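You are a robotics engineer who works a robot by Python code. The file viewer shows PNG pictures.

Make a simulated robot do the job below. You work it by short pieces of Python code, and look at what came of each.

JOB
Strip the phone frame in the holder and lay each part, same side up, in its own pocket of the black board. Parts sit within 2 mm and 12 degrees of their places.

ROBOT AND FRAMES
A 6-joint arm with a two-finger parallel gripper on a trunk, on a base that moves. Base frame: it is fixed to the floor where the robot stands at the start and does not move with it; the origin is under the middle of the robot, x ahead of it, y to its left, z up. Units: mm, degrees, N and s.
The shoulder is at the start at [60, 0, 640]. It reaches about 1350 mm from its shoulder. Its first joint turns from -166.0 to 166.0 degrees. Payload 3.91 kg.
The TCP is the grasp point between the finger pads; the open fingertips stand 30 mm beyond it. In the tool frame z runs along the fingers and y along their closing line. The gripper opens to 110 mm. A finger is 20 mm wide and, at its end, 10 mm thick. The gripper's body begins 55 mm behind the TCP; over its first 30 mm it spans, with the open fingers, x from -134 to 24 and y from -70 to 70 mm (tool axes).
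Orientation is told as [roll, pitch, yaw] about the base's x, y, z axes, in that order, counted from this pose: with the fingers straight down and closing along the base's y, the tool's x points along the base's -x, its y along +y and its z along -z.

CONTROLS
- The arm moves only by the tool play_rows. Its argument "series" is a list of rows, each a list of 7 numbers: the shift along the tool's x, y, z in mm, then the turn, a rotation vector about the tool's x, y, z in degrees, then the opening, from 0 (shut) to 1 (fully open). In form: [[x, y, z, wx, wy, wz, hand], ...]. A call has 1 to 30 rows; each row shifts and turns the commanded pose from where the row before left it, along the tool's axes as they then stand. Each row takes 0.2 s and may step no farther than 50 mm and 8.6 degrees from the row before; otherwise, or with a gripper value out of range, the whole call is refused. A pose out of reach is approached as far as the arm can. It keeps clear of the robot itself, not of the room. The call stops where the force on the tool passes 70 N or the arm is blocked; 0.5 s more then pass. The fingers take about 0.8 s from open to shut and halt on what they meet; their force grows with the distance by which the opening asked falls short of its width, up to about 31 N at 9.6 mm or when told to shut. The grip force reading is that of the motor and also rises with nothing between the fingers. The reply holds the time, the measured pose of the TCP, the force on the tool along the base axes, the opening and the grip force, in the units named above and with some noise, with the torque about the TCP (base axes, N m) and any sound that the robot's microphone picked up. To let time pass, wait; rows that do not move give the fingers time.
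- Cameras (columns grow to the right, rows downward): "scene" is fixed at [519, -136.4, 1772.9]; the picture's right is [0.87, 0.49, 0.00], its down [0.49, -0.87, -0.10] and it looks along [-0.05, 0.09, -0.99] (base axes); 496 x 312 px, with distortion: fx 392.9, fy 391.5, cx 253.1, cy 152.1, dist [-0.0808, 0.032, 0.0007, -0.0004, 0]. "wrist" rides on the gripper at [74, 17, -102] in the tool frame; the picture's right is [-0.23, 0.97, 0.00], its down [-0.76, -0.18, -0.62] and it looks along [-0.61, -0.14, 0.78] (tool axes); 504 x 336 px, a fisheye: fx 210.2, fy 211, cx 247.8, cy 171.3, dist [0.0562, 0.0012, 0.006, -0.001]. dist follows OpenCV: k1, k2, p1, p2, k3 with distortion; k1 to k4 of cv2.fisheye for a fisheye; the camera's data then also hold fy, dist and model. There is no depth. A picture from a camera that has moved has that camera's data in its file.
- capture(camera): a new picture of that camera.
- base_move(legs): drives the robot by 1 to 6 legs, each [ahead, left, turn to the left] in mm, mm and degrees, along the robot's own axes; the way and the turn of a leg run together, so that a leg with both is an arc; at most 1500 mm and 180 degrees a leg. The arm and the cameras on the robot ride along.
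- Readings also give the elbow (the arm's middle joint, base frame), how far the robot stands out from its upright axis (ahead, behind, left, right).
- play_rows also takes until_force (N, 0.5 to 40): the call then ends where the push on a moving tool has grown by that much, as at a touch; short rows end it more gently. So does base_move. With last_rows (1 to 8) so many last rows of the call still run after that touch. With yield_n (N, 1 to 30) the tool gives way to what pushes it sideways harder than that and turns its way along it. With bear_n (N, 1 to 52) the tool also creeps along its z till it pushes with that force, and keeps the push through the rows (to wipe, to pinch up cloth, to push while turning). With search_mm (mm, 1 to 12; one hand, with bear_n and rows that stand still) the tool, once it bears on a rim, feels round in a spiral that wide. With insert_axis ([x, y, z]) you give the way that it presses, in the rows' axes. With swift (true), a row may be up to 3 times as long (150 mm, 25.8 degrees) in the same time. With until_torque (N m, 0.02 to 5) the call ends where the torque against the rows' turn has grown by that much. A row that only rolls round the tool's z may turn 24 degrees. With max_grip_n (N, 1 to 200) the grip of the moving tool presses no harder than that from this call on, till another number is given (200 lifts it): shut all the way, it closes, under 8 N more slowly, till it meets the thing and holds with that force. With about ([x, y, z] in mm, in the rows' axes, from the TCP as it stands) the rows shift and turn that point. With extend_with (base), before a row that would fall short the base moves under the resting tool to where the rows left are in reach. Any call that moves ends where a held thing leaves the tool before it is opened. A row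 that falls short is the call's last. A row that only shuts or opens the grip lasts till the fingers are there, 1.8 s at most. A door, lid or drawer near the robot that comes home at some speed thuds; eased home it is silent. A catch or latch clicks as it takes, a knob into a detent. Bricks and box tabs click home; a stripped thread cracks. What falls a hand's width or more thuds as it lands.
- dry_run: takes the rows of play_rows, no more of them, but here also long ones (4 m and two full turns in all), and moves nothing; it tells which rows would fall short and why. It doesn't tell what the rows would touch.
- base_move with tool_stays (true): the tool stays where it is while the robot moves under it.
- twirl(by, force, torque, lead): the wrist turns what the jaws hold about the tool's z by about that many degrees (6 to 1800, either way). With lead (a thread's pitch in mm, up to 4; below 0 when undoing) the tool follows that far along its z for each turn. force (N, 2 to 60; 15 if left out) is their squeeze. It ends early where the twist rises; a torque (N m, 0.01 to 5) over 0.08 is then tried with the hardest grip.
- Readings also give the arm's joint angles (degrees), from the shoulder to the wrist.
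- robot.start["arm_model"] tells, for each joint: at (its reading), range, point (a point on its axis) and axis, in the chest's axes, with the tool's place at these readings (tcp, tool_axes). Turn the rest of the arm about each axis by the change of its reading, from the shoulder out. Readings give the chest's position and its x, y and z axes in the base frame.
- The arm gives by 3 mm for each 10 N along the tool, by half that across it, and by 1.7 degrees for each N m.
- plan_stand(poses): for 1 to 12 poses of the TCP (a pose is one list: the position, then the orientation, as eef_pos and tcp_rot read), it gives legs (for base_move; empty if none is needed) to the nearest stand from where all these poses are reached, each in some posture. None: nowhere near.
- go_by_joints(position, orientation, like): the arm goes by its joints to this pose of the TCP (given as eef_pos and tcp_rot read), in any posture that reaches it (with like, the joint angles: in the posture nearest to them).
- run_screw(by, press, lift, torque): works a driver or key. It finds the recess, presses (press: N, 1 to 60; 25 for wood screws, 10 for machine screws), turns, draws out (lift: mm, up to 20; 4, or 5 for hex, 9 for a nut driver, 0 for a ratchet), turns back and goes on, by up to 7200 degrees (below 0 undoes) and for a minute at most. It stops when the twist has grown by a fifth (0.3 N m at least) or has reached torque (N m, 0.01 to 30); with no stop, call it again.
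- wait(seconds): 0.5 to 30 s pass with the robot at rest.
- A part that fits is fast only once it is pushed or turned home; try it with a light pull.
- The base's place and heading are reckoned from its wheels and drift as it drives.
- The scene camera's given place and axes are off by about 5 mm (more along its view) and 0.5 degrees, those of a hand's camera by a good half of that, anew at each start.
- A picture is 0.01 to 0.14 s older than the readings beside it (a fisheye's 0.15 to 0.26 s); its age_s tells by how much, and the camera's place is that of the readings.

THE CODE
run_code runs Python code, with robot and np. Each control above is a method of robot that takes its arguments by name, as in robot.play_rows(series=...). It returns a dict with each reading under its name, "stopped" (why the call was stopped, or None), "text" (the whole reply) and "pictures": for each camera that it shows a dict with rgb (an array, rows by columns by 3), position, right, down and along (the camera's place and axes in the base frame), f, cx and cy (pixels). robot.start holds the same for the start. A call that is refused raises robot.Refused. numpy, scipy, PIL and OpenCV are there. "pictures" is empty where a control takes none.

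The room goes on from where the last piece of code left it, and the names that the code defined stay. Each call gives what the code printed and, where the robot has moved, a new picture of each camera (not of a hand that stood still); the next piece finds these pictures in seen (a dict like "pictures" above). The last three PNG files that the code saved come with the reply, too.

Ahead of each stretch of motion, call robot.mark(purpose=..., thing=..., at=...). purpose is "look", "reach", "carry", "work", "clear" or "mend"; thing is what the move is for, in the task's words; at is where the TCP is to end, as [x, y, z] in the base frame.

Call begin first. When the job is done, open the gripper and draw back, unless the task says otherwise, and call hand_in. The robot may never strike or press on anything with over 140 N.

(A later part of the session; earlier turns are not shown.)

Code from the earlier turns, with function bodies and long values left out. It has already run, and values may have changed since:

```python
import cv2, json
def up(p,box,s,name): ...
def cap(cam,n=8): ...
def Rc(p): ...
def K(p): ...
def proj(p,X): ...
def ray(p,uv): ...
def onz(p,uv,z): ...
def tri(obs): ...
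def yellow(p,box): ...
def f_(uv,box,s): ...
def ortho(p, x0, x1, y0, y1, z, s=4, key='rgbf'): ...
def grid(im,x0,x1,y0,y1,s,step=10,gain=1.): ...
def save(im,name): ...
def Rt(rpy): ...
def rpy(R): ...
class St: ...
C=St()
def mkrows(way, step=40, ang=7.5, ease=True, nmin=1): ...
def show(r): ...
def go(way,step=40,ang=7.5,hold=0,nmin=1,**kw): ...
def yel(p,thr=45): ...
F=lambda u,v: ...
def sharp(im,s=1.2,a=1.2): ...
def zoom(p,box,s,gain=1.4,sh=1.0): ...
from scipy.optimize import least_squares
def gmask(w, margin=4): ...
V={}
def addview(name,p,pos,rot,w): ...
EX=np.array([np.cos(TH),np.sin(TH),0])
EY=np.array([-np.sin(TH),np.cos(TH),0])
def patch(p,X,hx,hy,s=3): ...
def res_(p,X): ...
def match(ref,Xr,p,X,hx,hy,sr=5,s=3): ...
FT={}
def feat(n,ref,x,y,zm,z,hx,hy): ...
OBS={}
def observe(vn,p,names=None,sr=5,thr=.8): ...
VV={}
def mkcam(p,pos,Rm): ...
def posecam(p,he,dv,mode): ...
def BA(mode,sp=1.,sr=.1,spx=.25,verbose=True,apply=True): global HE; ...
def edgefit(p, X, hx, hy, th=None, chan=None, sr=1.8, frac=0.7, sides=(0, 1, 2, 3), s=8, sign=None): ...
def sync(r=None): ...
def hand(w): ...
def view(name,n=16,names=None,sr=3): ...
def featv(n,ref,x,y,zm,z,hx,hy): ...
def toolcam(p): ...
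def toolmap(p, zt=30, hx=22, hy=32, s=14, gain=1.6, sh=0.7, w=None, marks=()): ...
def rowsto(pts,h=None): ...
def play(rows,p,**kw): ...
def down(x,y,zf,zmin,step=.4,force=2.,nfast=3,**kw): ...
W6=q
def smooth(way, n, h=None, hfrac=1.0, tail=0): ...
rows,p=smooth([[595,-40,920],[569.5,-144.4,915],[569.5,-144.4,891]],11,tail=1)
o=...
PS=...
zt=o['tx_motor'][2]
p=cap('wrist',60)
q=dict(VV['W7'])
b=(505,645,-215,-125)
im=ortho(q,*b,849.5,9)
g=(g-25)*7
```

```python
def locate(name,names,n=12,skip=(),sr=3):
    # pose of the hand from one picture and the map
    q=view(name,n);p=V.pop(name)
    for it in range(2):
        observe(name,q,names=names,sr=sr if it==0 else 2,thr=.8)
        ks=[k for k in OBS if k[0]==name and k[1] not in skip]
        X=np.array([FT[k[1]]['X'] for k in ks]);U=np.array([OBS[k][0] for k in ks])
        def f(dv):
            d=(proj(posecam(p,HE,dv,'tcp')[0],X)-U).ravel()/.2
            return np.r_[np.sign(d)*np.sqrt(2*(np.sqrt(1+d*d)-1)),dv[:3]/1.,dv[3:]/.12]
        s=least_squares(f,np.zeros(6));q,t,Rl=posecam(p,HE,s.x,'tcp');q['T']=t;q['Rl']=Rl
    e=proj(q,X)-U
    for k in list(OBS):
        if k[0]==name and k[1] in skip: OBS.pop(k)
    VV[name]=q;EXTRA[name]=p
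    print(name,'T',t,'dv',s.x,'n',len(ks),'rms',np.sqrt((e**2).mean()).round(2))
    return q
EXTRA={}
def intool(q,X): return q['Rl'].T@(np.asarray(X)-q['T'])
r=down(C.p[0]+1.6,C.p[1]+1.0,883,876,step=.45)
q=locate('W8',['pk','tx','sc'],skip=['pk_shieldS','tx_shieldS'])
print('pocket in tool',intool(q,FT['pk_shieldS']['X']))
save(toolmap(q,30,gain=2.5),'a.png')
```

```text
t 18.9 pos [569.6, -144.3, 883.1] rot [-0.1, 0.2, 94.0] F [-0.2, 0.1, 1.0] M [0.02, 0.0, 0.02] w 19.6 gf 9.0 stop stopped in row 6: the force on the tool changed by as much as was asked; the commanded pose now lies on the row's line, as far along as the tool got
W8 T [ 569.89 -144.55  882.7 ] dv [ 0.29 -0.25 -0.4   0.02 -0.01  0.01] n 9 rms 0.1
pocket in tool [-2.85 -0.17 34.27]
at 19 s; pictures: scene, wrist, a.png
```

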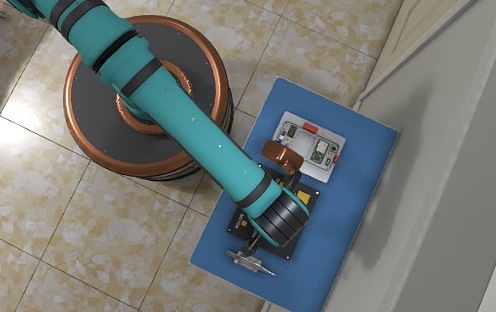

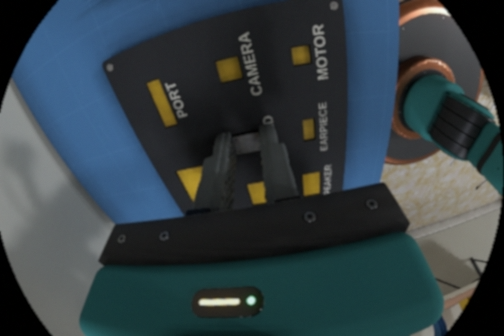

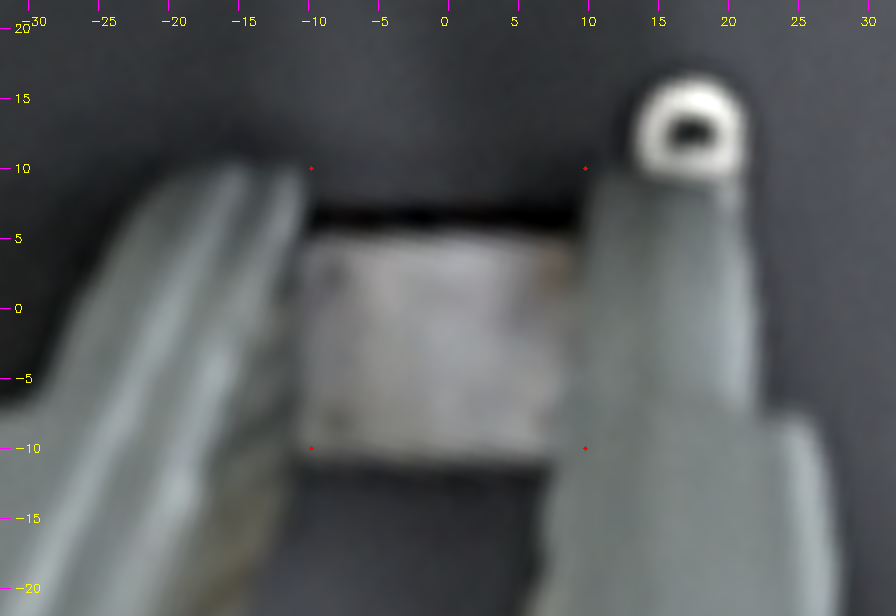

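```python
r=robot.wait(seconds=.5);show(r)
# inner front edges of the pads, for several openings, in the tool frame
tiles=[]
for n in ['W0','W1','W2','W3','W7']:
    p=V[n];w=p['w'];im=toolmap(p,30,hx=16,hy=64,s=10,gain=1.6,sh=.3)
    tiles.append(im[20:290])
save(np.vstack(tiles),'a.png')
```

```text
t 19.4 pos [569.5, -144.3, 883.1] rot [-0.1, 0.2, 94.0] F [0.4, 0.3, 0.5] M [0.02, -0.01, -0.02] w 19.6 gf 8.6 stop None
at 19 s; pictures: scene, wrist, a.png
```

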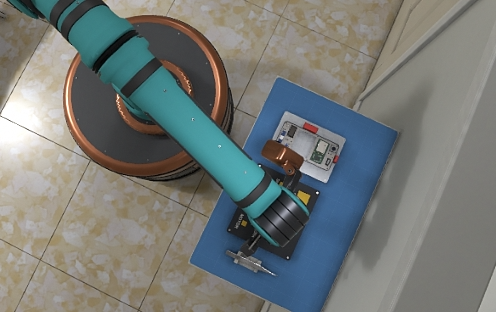

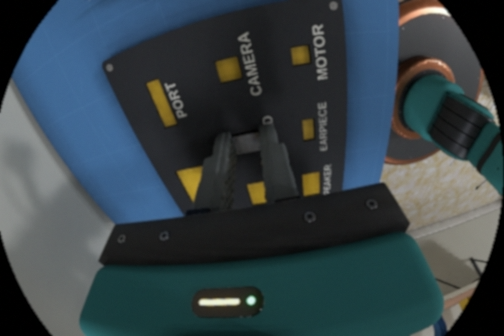

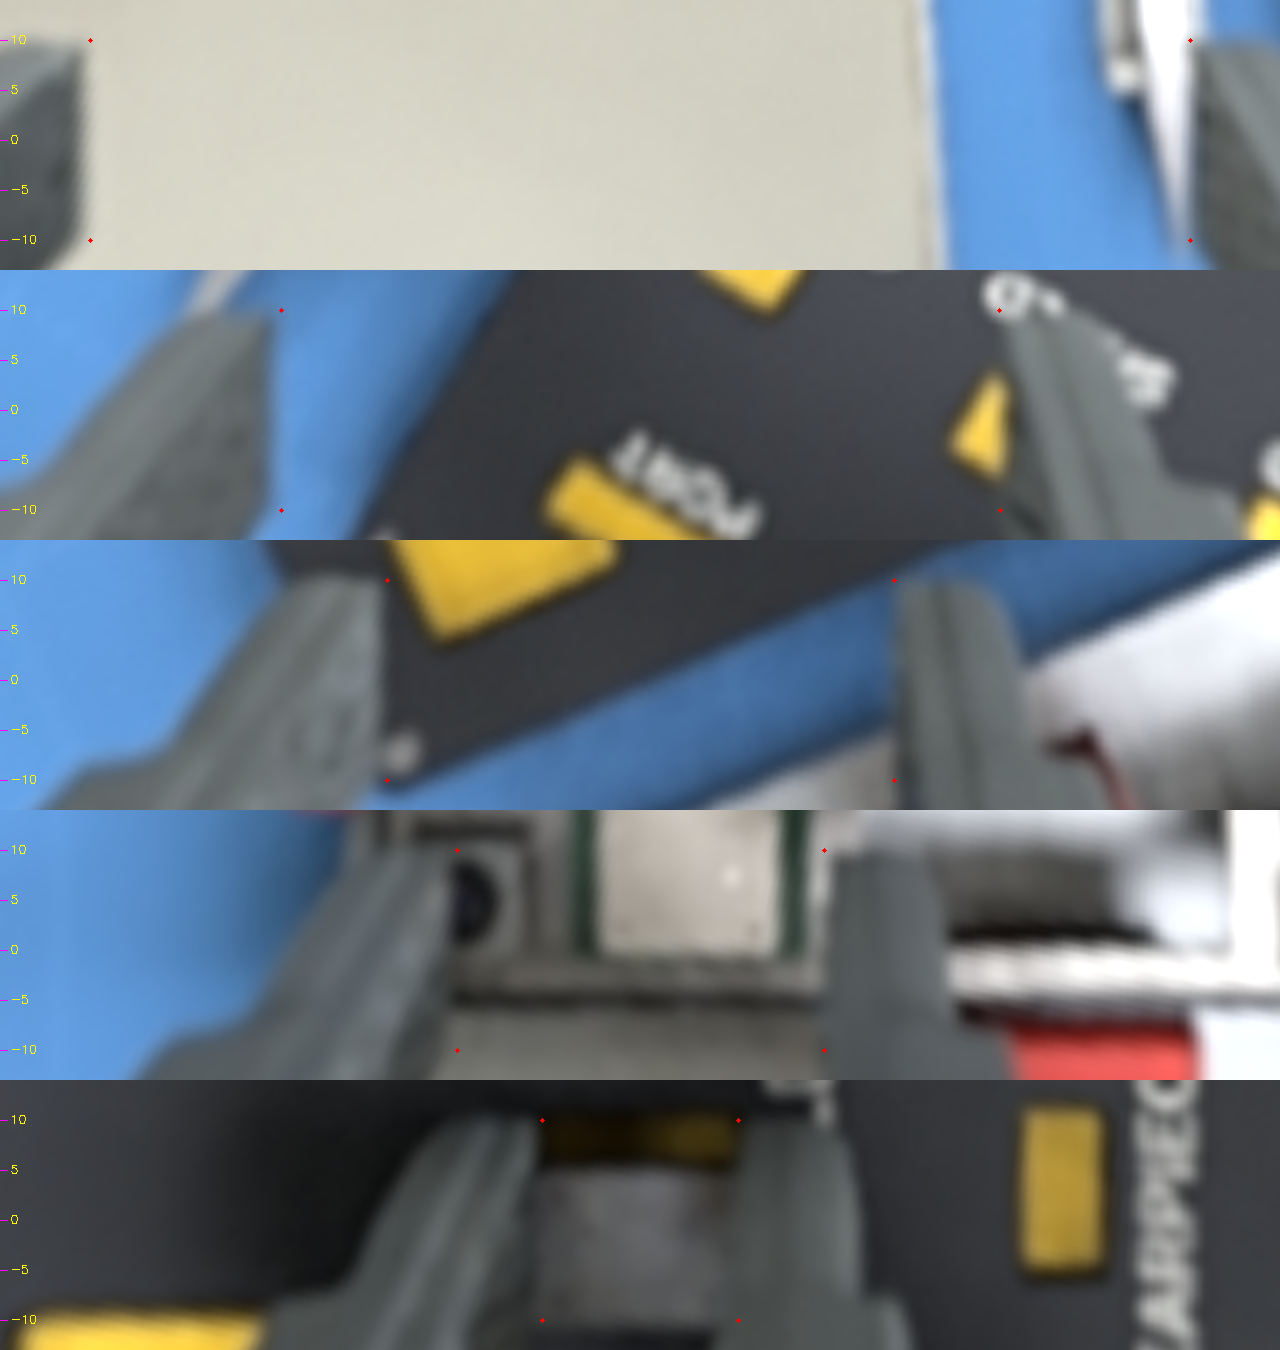

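```python
import matplotlib;matplotlib.use('Agg');import matplotlib.pyplot as plt
def tprof(p,xs,ys,zt=30):
    q=toolcam(p);X,Y=np.meshgrid(xs,ys,indexing='ij');uv=proj(q,np.stack([X,Y,np.full_like(X,zt)],-1)).astype(np.float32)
    return cv2.remap(p['rgbf'],uv[...,0],uv[...,1],cv2.INTER_CUBIC)
W8b=cap('wrist',40)
fig,ax=plt.subplots(2,4,figsize=(18,9));xs=np.arange(-15,15,.1)
for k,(n,p) in enumerate([('W5',V['W5']),('W6',W6),('W7',V['W7']),('W8',W8b)]):
    for j,ys in enumerate((np.arange(-7,-2,.5),np.arange(3,7.5,.5))):
        I=tprof(p,xs,ys).mean(1)
        for c in range(3): ax[j,k].plot(xs,I[:,c],'rgb'[c])
        ax[j,k].set_title(n);ax[j,k].grid();ax[j,k].set_xticks(range(-14,15,2))
plt.tight_layout();plt.savefig('a.png',dpi=80)
```

```text
Traceback (most recent call last):
  File "code31", line 2, in <module>
    import matplotlib;matplotlib.use('Agg');import matplotlib.pyplot as plt
    ^^^^^^^^^^^^^^^^^
ModuleNotFoundError: No module named 'matplotlib'
at 19 s; pictures: none, as the robot has not moved
```

```python
def tprof(p,xs,ys,zt=30):
    q=toolcam(p);X,Y=np.meshgrid(xs,ys,indexing='ij');uv=proj(q,np.stack([X,Y,np.full_like(X,zt)],-1)).astype(np.float32)
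    return cv2.remap(p['rgbf'],uv[...,0],uv[...,1],cv2.INTER_CUBIC)
def plot(xs,I,title='',W=620,H=260,ymax=130):
    im=np.full((H,W,3),255,np.uint8);fx=lambda x:((x-xs[0])/(xs[-1]-xs[0])*(W-1))
    for x in range(int(np.ceil(xs[0])),int(xs[-1])+1):
        cv2.line(im,(int(fx(x)),0),(int(fx(x)),H),(225,225,225) if x%5 else (170,170,170),1)
        if x%5==0: cv2.putText(im,str(x),(int(fx(x))+2,H-4),0,.4,(0,0,0),1)
    for c in range(I.shape[1]):
        col=[0,0,0];col[c]=200;cv2.polylines(im,[np.stack([fx(xs),H-1-I[:,c]/ymax*H],1).astype(np.int32)],False,col,1,cv2.LINE_AA)
    cv2.putText(im,title,(5,15),0,.5,(0,0,0),1);return im
W8b=cap('wrist',40);xs=np.arange(-15,15,.1)
save(np.vstack([np.hstack([plot(xs,tprof(p,xs,ys).mean(1),n) for ys in(np.arange(-7,-2,.5),np.arange(3,7.5,.5))]) for n,p in[('W5',V['W5']),('W6',W6),('W7',V['W7']),('W8',W8b)]]),'a.png')
```

```text
at 19 s; pictures: a.png
```

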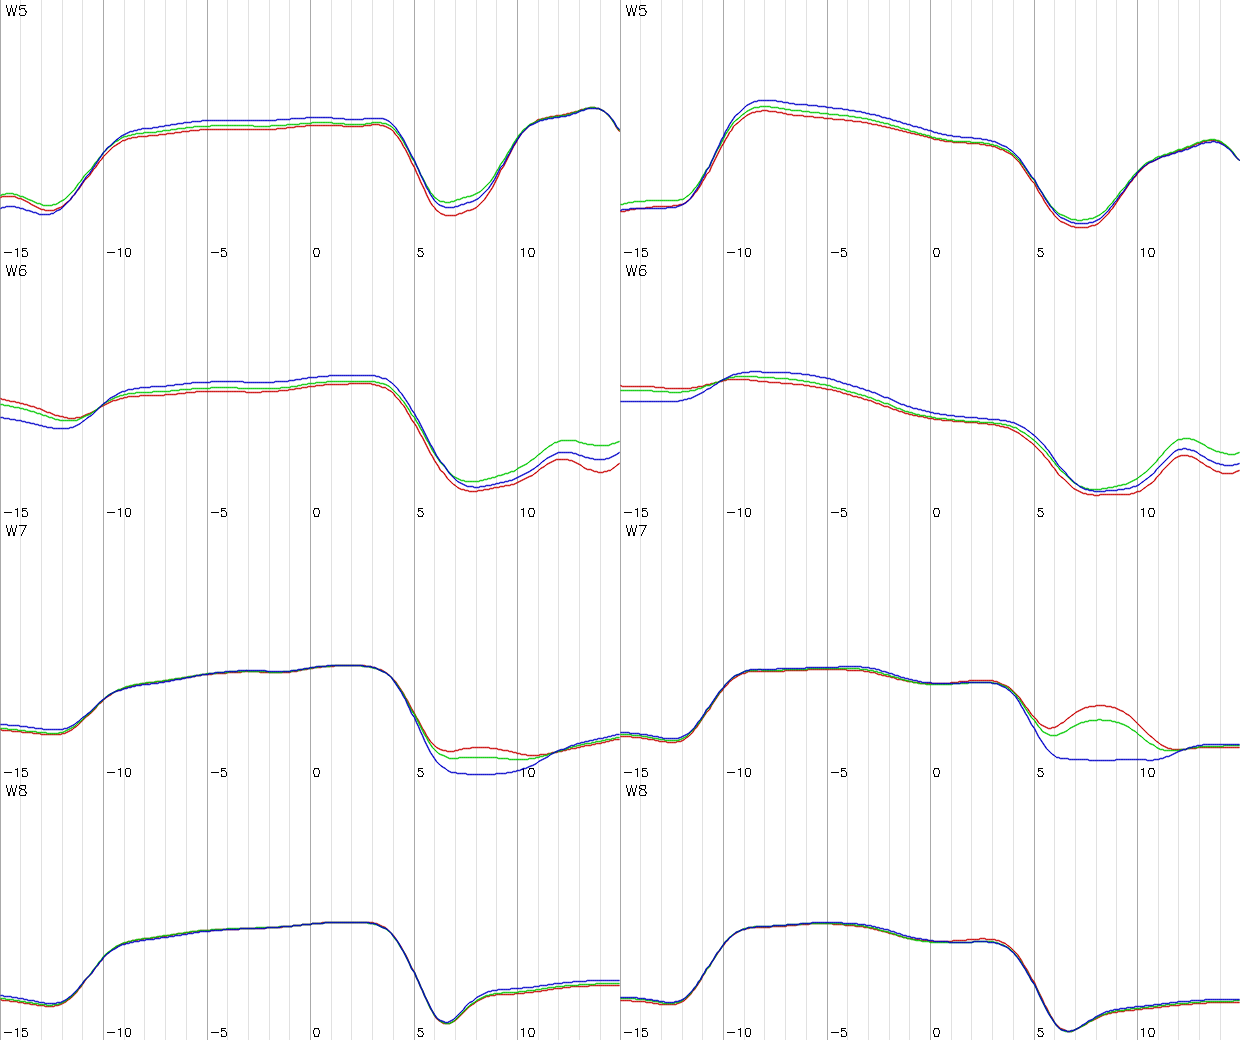

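```python
robot.mark(purpose='clear',thing='small shield',at=[570,-144,895])
h=hand(23.8)
rows,p=rowsto([C.p,C.p,C.p+[0,0,1.5],C.p+[0,0,6],C.p+[0,1,12]],h)
r=play(rows,p)
q=locate('W9',['pk','tx','sc'],skip=['pk_shieldS'])
def partmap(q,X,hx=18,hy=22,s=20,gain=2.2,sh=.7,rects=()):
    a=np.arange(hx,-hx,-1/s);b=np.arange(hy,-hy,-1/s)
    G=np.asarray(X)[None,None]+a[:,None,None]*EX+b[None,:,None]*EY
    uv=proj(q,G).astype(np.float32)
    im=np.clip(cv2.remap(sharp(q['rgbf'],1.2,sh),uv[...,0],uv[...,1],cv2.INTER_CUBIC)*gain,0,255).astype(np.uint8)
    P=lambda x,y:(int(round((hy-y)*s)),int(round((hx-x)*s)))
    for v in range(-60,61,5):
        cv2.line(im,P(hx,v),P(hx-.6,v),(255,0,255),1);cv2.putText(im,str(v),P(hx-1.5,v+.5),0,.4,(255,255,0),1)
        cv2.line(im,P(v,hy),P(v,hy-.6),(255,0,255),1);cv2.putText(im,str(v),P(v-.2,hy-.8),0,.4,(255,255,0),1)
    for (ax,ay) in rects:
        for sx in(-1,1):
            for sy in(-1,1):
                cv2.line(im,P(sx*ax,sy*ay),P(sx*(ax-1.5),sy*ay),(255,0,0),1);cv2.line(im,P(sx*ax,sy*ay),P(sx*ax,sy*(ay-1.5)),(255,0,0),1)
    return im
save(partmap(q,FT['pk_shieldS']['X']+[0,0,2.2],rects=[(10,7.5)]),'a.png')
```

```text
t 21.1 pos [569.7, -143.1, 895.4] rot [0.0, 0.1, 94.0] F [0.0, 0.5, -0.2] M [0.01, -0.02, -0.02] w 23.6 gf 0.1 stop None
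W9 T [ 569.68 -143.46  894.59] dv [-0.02 -0.36 -0.81 -0.01 -0.04  0.03] n 10 rms 0.09
at 21 s; pictures: scene, wrist, a.png
```

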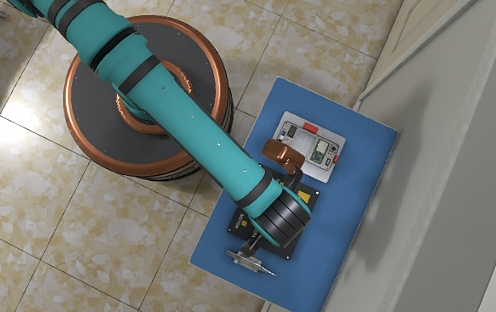

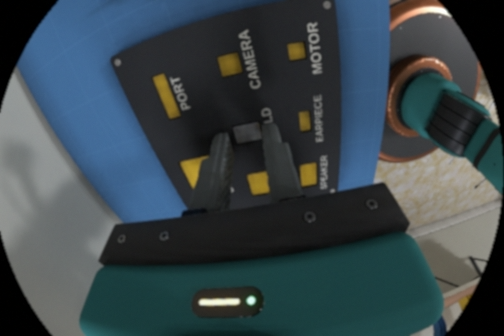

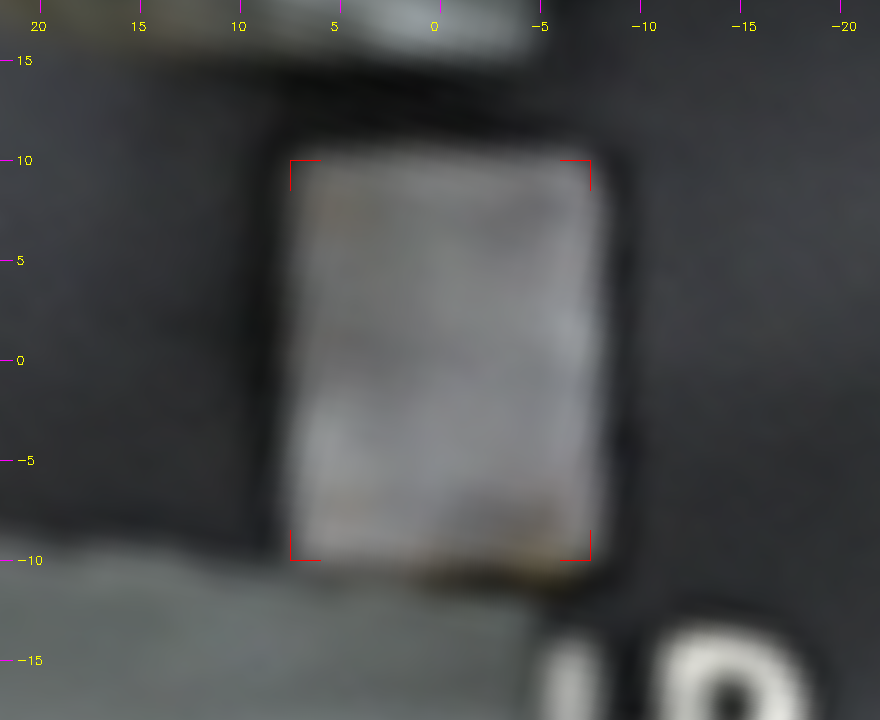

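```python
robot.mark(purpose='reach',thing='large shield in the phone frame',at=[600,31.5,900])
rows,p=smooth([[572,-120,925],[600,31.5,928],[600,31.5,907]],11,tail=1)
r=play(rows,p)
PH=['ph_motor','ph_conn','ph_hole','ph_port','ph_smd','ph_red1','ph_win','ph_spk','pl','sc4','sc1']
q=locate('W10',PH)
XL=np.array([599.3,41.3,871.6])
print(edgefit(q,XL,10,13,chan=[1,0,0]))
save(toolmap(q,q['T'][2]-871.6,hx=26,gain=1.8),'a.png');save(zoom(q,(170,70,400,210),6,1.3,.7),'b.png')
```

```text
t 23.6 pos [600.6, 31.7, 908.1] rot [0.0, 0.2, 94.0] F [0.0, 0.2, 0.0] M [-0.03, -0.01, 0.01] w 23.6 gf 0.2 stop None
W10 T [600.31  31.08 908.31] dv [-0.29 -0.62  0.21  0.03  0.07 -0.03] n 16 rms 0.19
(array([599.34,  41.55, 871.6 ]), array([20.25, 26.2 ]), array([3.74, 1.29, 3.36, 4.62]))
at 24 s; pictures: scene, wrist, a.png, b.png
```

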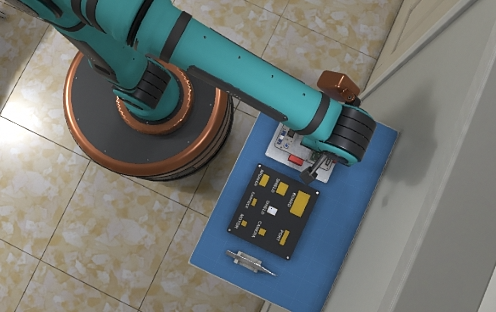

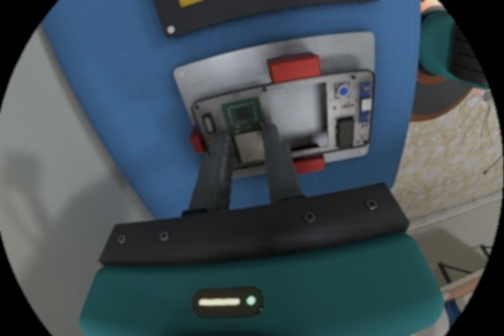

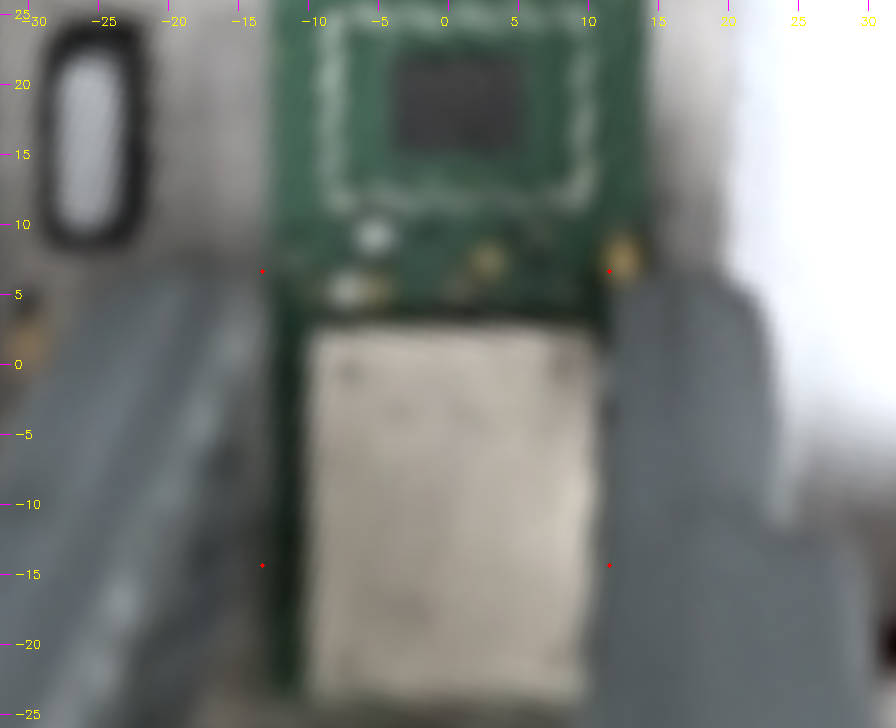

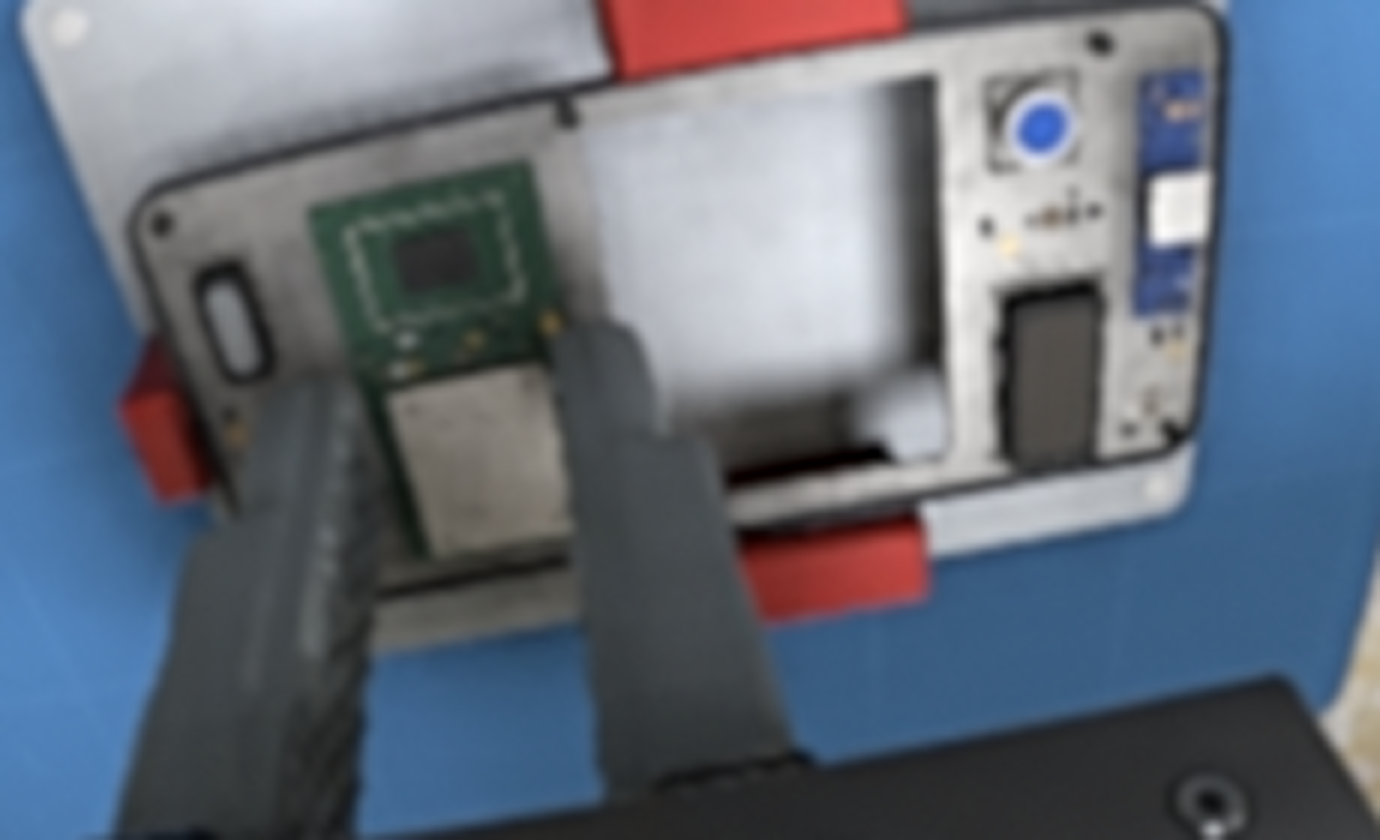

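```python
r=down(C.p[0]-.5,C.p[1]+.3,901.8,896,step=.4)
q=locate('W11',PH)
print('shield in tool',intool(q,[599.3,41.45,871.6]))
save(toolmap(q,q['T'][2]-871.6,hx=26,gain=1.8),'a.png')
```

```text
t 25.8 pos [600.9, 33.1, 901.2] rot [0.0, 0.1, 94.0] F [0.4, 0.5, 0.3] M [0.0, 0.01, -0.05] w 23.6 gf 0.1 stop stopped in row 8: the force on the tool changed by as much as was asked; the commanded pose now lies on the row's line, as far along as the tool got
W11 T [599.91  32.16 899.72] dv [-0.99 -0.94 -1.48  0.01  0.06  0.03] n 16 rms 0.17
shield in tool [-9.35 -0.07 28.11]
at 26 s; pictures: scene, wrist, a.png
```

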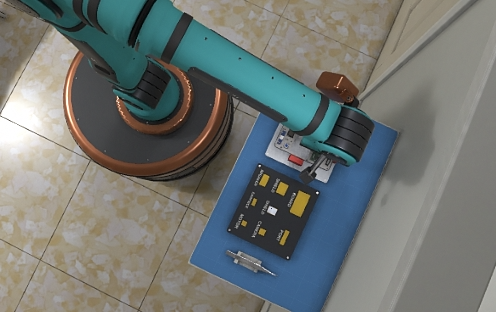

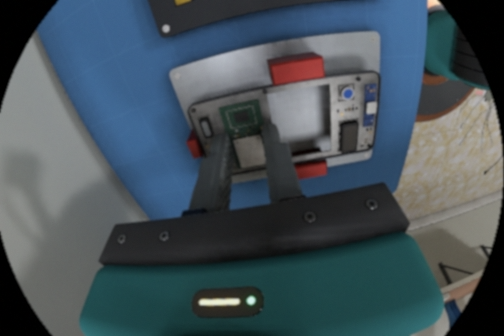

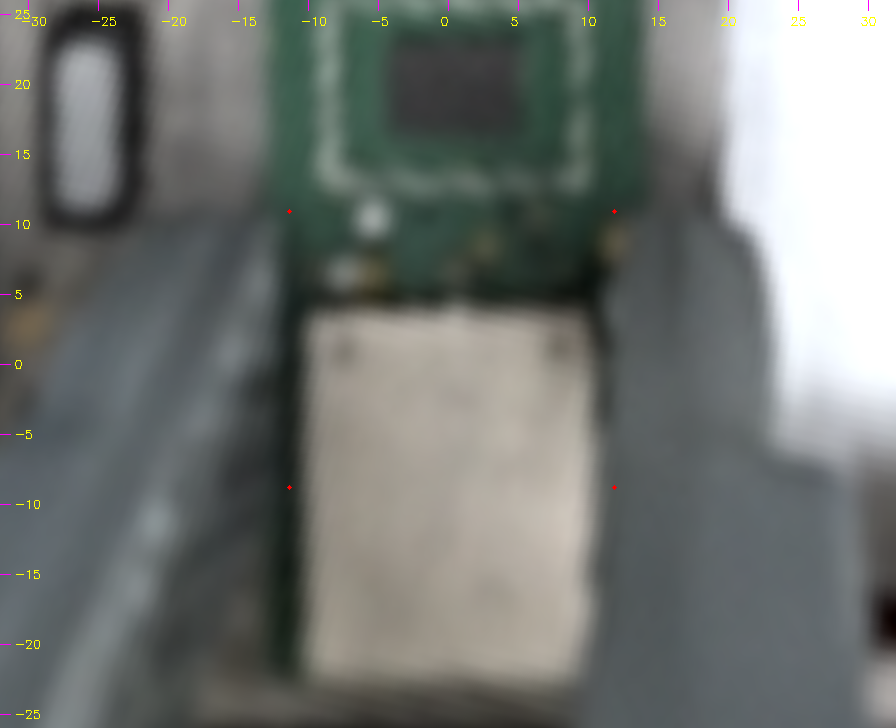

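```python
r=play([[0,0,0,0,0,0,0.0]],None,max_grip_n=13)
if 18.5<r['width']<21:
    robot.mark(purpose='carry',thing='large shield to its SHIELD pocket',at=[566.7,-95,883])
    rows,p=rowsto([C.p+[-.3,0,dz] for dz in(.7,1.5,2.5,4,7,11,14)])
    r=play(rows,p)
q=locate('W12',PH)
save(toolmap(q,28.1,hx=26,gain=1.8),'a.png');save(zoom(q,(170,70,400,210),6,1.3,.7),'b.png')
```

```text
t 26.9 pos [600.5, 33.2, 901.2] rot [0.1, 0.1, 94.1] F [-0.5, 0.8, 1.0] M [0.08, -0.02, 0.0] w 19.8 gf 11.5 stop None
t 28.8 pos [599.3, 32.5, 914.6] rot [0.1, 0.1, 94.1] F [-0.2, -0.1, -0.8] M [0.01, 0.02, 0.03] w 19.8 gf 11.5 stop None
   heard: pop
W12 T [599.07  31.37 912.16] dv [-0.23 -1.13 -2.44  0.04  0.11 -0.06] n 16 rms 0.26
at 29 s; pictures: scene, wrist, a.png, b.png
```

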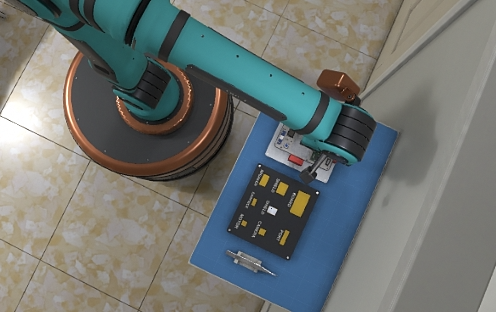

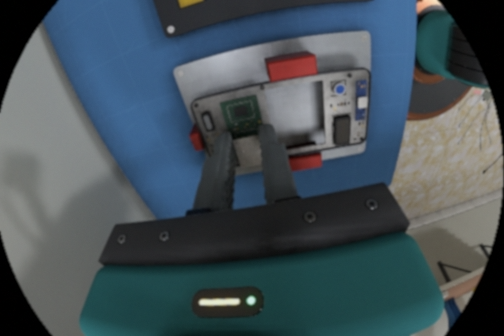

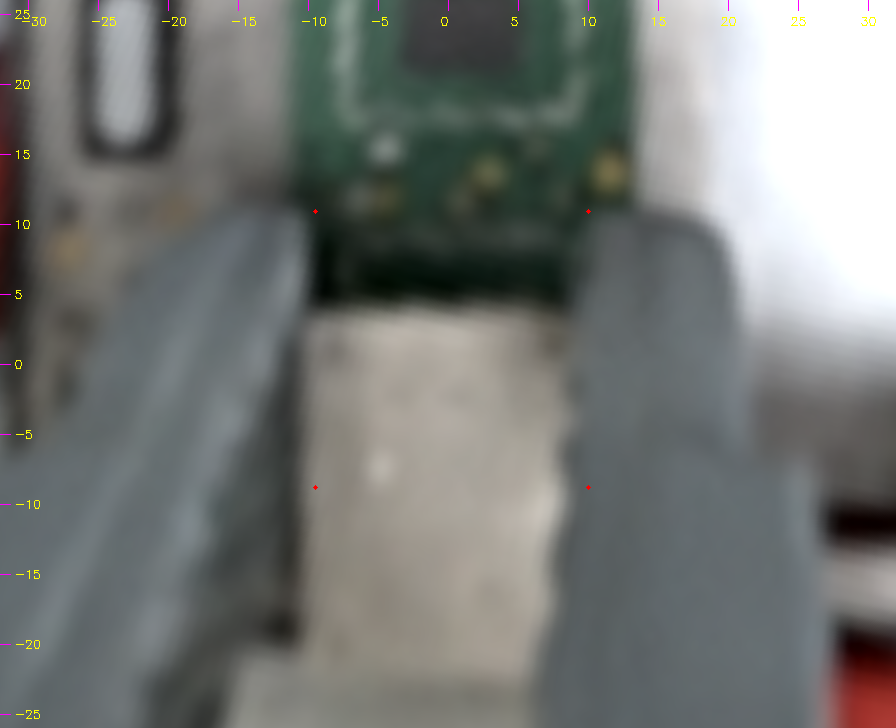

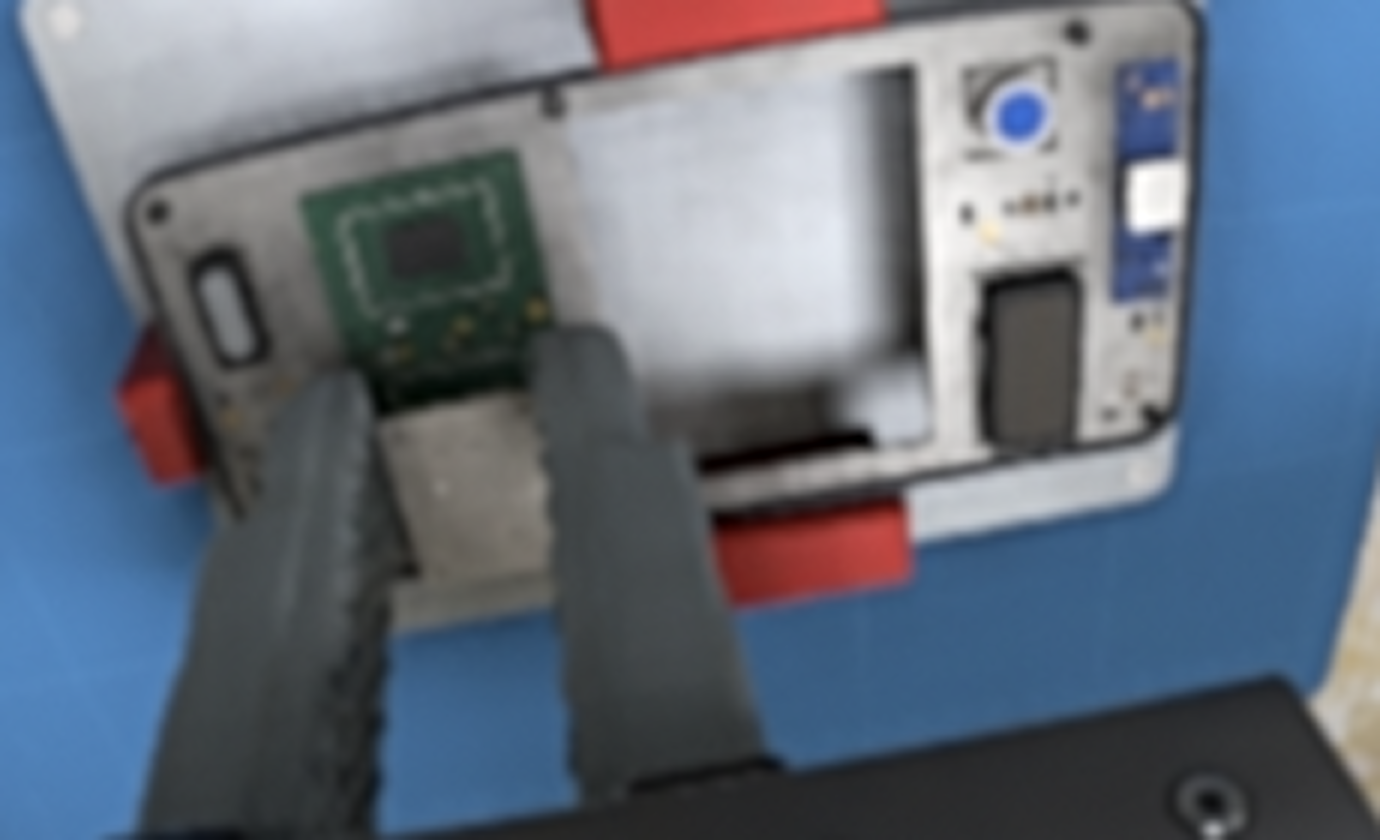

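```python
BD=['pk','tx','sc'];FILLED=['pk_shieldS']
rows,p=smooth([[592,-20,920],[566.8,-95.4,918],[566.8,-95.4,890.5]],10,tail=1)
r=play(rows,p)
q=locate('W13',BD,skip=FILLED+['pk_shieldL'])
print('pocket in tool',intool(q,FT['pk_shieldL']['X']))
xs=np.arange(-28,15,.1)
save(toolmap(q,28.1,hx=26,gain=2.2),'a.png');save(zoom(q,(130,0,400,210),5,1.5,.7),'b.png')
save(plot(xs,tprof(q,xs,np.arange(-6,5,.5),28.1).mean(1),W=900),'c.png')
```

```text
t 31.2 pos [565.9, -94.4, 891.6] rot [0.1, 0.1, 94.1] F [-0.9, -0.1, 0.0] M [0.01, -0.03, -0.04] w 19.8 gf 11.6 stop None
W13 T [566.9  -96.81 890.67] dv [ 1.   -2.41 -0.93 -0.01 -0.02 -0.06] n 7 rms 0.18
pocket in tool [-11.17  -0.01  42.23]
at 31 s; pictures: scene, wrist, a.png, b.png, c.png
```

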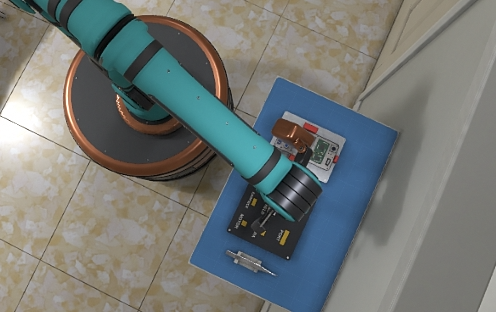

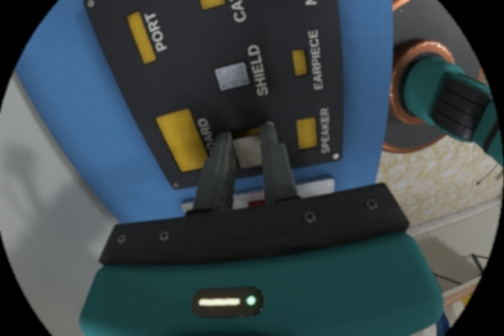

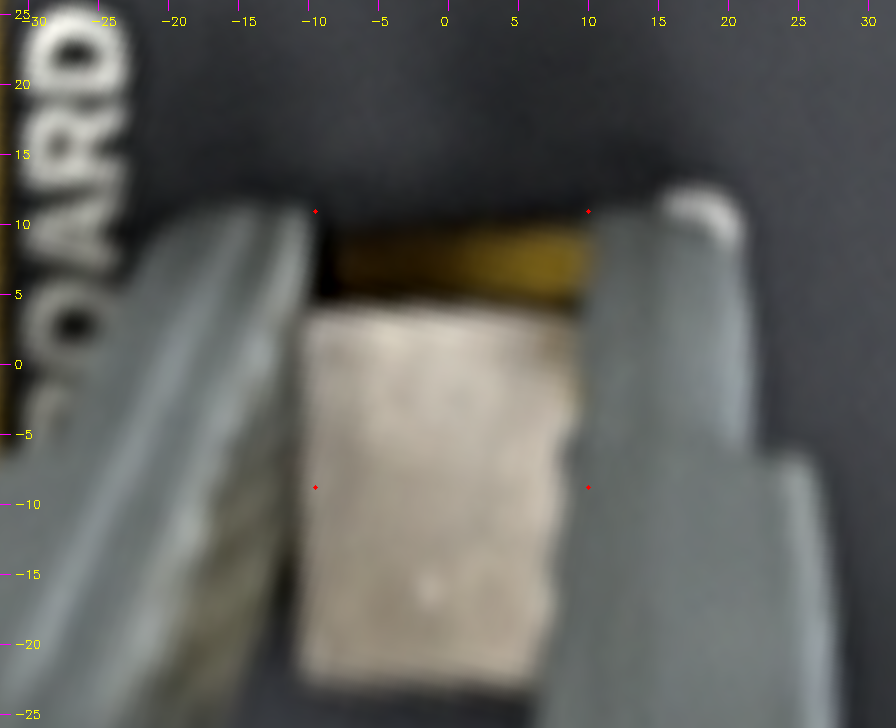

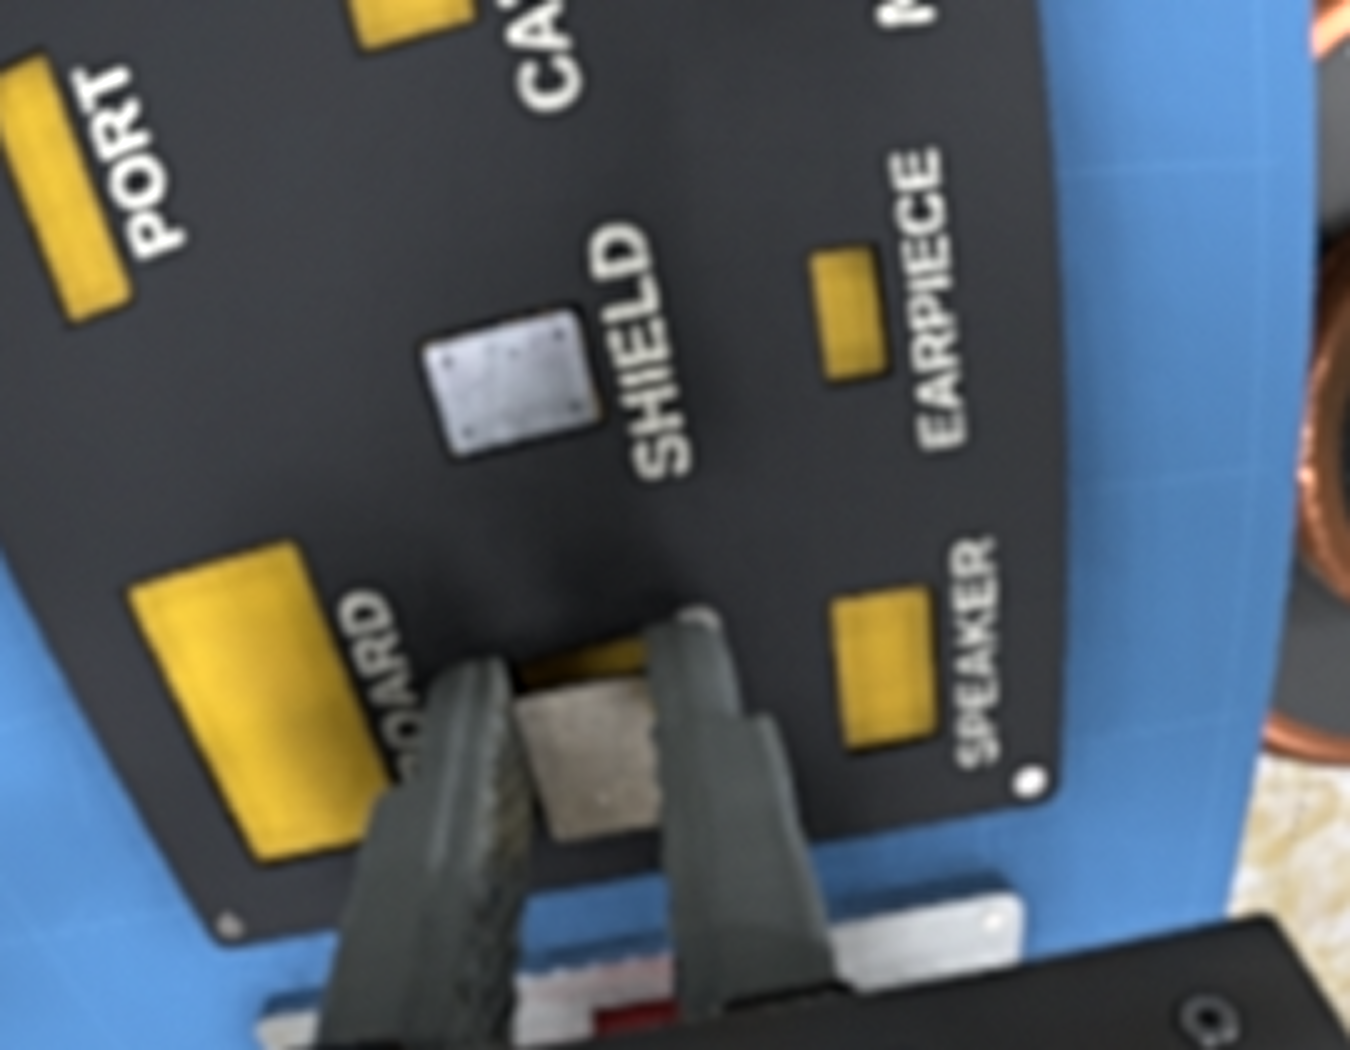

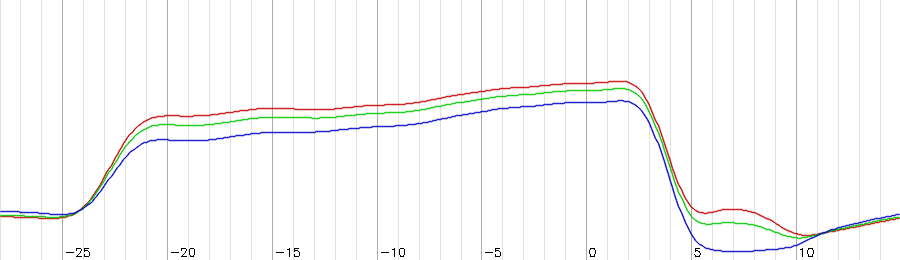

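```python
for n in ['W8','W9','W10','W11','W13']: V[n]=EXTRA[n]
o=BA('tcp',sp=1.1,sr=.1)
for n in o:
    if n.startswith(('pk','sc')) or n in('tx_motor','ph_shS2','ph_hole1','ph_motor'): print(n,o[n],[v for v in V if (v,n) in OBS])
q=VV['W13'];print('pocket in tool',intool(q,FT['pk_shieldL']['X']))
for v in['W5','W8','W11']: print(v,VV[v]['T'])
```

```text
tcp cost 58.3 he [ 2.27  1.04 -1.19  0.05 -0.38 -0.11]
W0 dv [ 0.53  0.78  1.74  0.08 -0.03 -0.02] tcp-read [0.53 0.78 1.74] rpy [ 0.08 -0.03 -0.02] n 18 rms 0.14
W1 dv [-0.46  0.61 -0.98 -0.03 -0.03  0.11] tcp-read [-0.46  0.61 -0.98] rpy [-0.15  0.29 35.81] n 15 rms 0.11
W2 dv [-0.32 -0.01  0.39 -0.02  0.01 -0.19] tcp-read [-0.32 -0.01  0.39] rpy [ 0.2   0.02 69.81] n 27 rms 0.19
W3 dv [ 0.55 -0.25  0.38  0.03  0.    0.03] tcp-read [ 0.55 -0.25  0.38] rpy [ 0.1  -0.03 94.03] n 22 rms 0.16
W4 dv [ 0.18  0.07 -0.31  0.01 -0.01  0.04] tcp-read [ 0.18  0.07 -0.31] rpy [ 0.19 -0.01 94.04] n 21 rms 0.19
W5 dv [ 0.81  0.8   0.07 -0.01 -0.04  0.02] tcp-read [0.81 0.8  0.07] rpy [ 0.16  0.01 94.02] n 19 rms 0.24
W7 dv [-1.03  0.53  0.67  0.    0.01  0.03] tcp-read [-1.03  0.53  0.67] rpy [-0.09  0.19 94.03] n 9 rms 0.05
W8 dv [ 0.08  0.23 -0.05  0.01 -0.    0.02] tcp-read [ 0.08  0.23 -0.05] rpy [-0.1   0.19 94.02] n 9 rms 0.06
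W9 dv [-0.21  0.11 -0.45 -0.01 -0.02  0.03] tcp-read [-0.21  0.11 -0.45] rpy [-0.02  0.11 94.03] n 10 rms 0.05
W10 dv [-0.2  -0.27  0.43  0.02  0.02 -0.03] tcp-read [-0.2  -0.27  0.43] rpy [ 0.02  0.18 93.97] n 16 rms 0.1
W11 dv [-0.85 -0.61 -1.26 -0.02  0.01  0.01] tcp-read [-0.85 -0.61 -1.26] rpy [ 0.01  0.12 94.01] n 16 rms 0.09
W13 dv [ 0.91 -1.99 -0.61 -0.01 -0.01 -0.06] tcp-read [ 0.91 -1.99 -0.61] rpy [ 0.09  0.11 94.04] n 7 rms 0.13
pk_board [619.13 -96.48 849.37] ['W0', 'W2']
pk_port [ 624.93 -182.48  849.32] ['W1', 'W2', 'W7', 'W8', 'W9', 'W13']
pk_shieldL [565.98 -85.75 849.37] ['W0', 'W2']
pk_shieldS [ 569.73 -141.74  849.37] ['W0', 'W2']
pk_speaker [519.78 -88.75 849.37] ['W0', 'W1', 'W2']
pk_earpiece [ 523.56 -144.96  849.38] ['W0', 'W1', 'W2', 'W7', 'W8', 'W9', 'W13']
pk_camera [ 573.99 -195.77  849.36] ['W0', 'W1', 'W7', 'W8', 'W9']
pk_motor [ 527.3  -198.82  849.38] ['W0', 'W1', 'W7', 'W8', 'W9']
tx_motor [ 514.11 -199.87  851.31] ['W0', 'W1', 'W7', 'W8', 'W9']
sc1 [494.08 -64.57 851.55] ['W0', 'W1', 'W2', 'W4', 'W5', 'W13']
sc2 [ 653.54 -218.6   851.51] ['W1', 'W2', 'W7', 'W8', 'W9']
sc3 [ 504.94 -228.51  851.52] ['W0', 'W1']
sc4 [641.97 -53.28 851.52] ['W3', 'W4', 'W5', 'W10', 'W11']
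ph_motor [525.7    4.73 869.09] ['W1', 'W3', 'W4', 'W5', 'W10', 'W11']
ph_hole1 [517.27  -4.8  866.45] ['W2', 'W3', 'W4', 'W5', 'W10', 'W11']
ph_shS2 [601.54  13.61 871.78] ['W2', 'W3', 'W4', 'W5']
pocket in tool [-10.75   0.01  41.6 ]
W5 [602.21  12.1  899.87]
W8 [ 569.68 -144.07  883.05]
W11 [600.05  32.49 899.94]
at 31 s; pictures: none, as the robot has not moved
```

```python
C.p=VV['W13']['T'].copy()
r=down(C.p[0]-.1,C.p[1]+1.2,885,879,step=.4)
q=locate('W14',BD,skip=FILLED+['pk_shieldL'])
print('pocket in tool',intool(q,FT['pk_shieldL']['X']))
save(toolmap(q,28.1,hx=26,gain=2.2),'a.png')
```

```text
t 33.4 pos [566.0, -95.3, 882.7] rot [0.1, 0.1, 94.1] F [-1.1, 1.2, 0.9] M [0.08, 0.0, 0.01] w 19.8 gf 11.9 stop stopped in row 8: the force on the tool changed by as much as was asked; the commanded pose now lies on the row's line, as far along as the tool got
W14 T [566.66 -95.43 883.14] dv [ 0.66 -0.13  0.44  0.02 -0.01 -0.05] n 7 rms 0.12
pocket in tool [-9.76 -0.06 33.76]
at 33 s; pictures: scene, wrist, a.png
```

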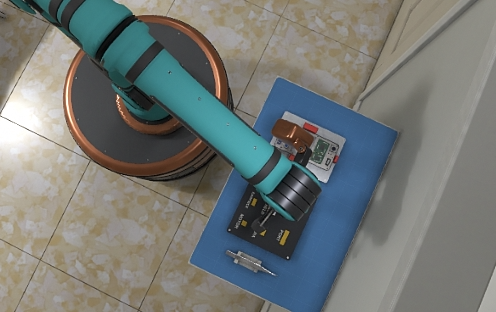

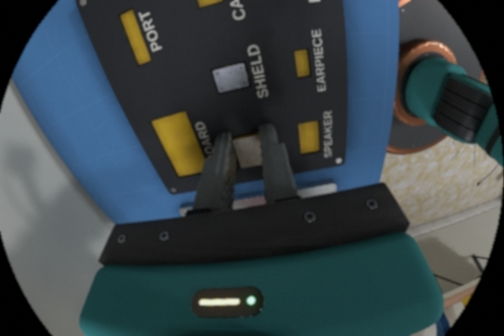

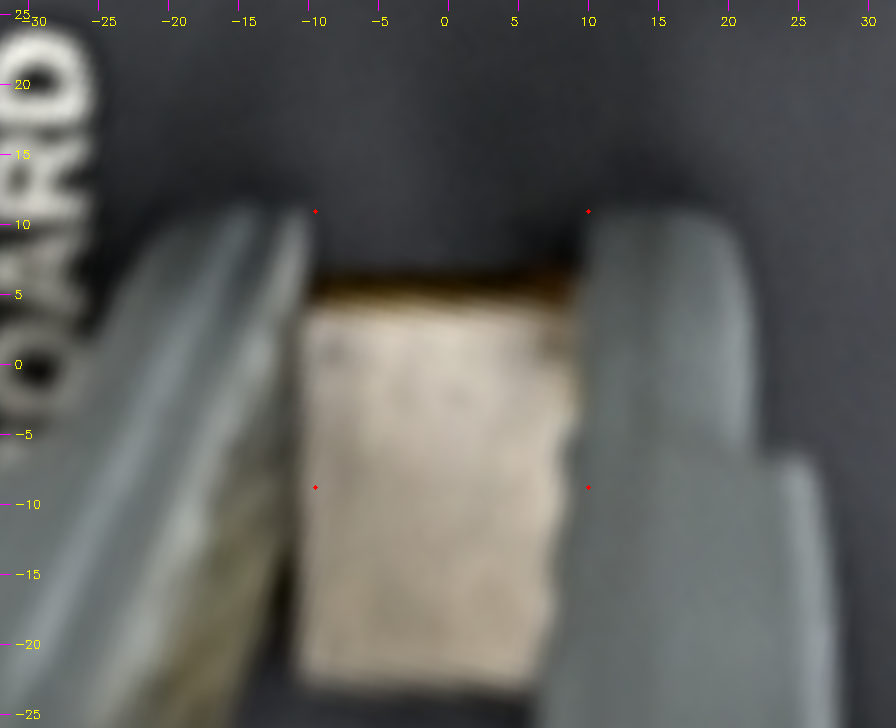

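```python
def release(w,thing,rise=12):
    robot.mark(purpose='clear',thing=thing,at=[float(v) for v in C.p+[0,0,rise]])
    rows,p=rowsto([C.p,C.p,C.p+[0,0,1.5],C.p+[0,0,rise/2],C.p+[0,1,rise]],hand(w))
    return play(rows,p)
C.p=q['T'].copy()
r=release(23.8,'large shield')
FILLED.append('pk_shieldL')
q=locate('W15',BD,skip=FILLED);C.p=q['T'].copy()
save(partmap(q,FT['pk_shieldL']['X']+[0,0,2.0],rects=[(10,13)]),'a.png')
# the camera module and the earpiece in the views so far
save(np.hstack([partmap(VV['W3'],[625,51,869.5],hx=16,hy=16,s=16,gain=2.2,rects=[(6.5,6.5)]),partmap(VV['W3'],[627,16.5,869],hx=16,hy=16,s=16,gain=1.8,rects=[(3.5,8)]),partmap(VV['W10'],[627,16.5,869],hx=16,hy=16,s=16,gain=1.8,rects=[(3.5,8)])]),'b.png')
```

```text
t 35.0 pos [567.4, -93.6, 894.5] rot [0.2, 0.0, 94.1] F [-0.1, -0.5, -0.8] M [-0.01, 0.01, -0.02] w 23.6 gf 0.1 stop None
W15 T [567.14 -94.69 894.96] dv [-0.26 -1.09  0.46 -0.02 -0.02 -0.02] n 8 rms 0.18
at 35 s; pictures: scene, wrist, a.png, b.png
```

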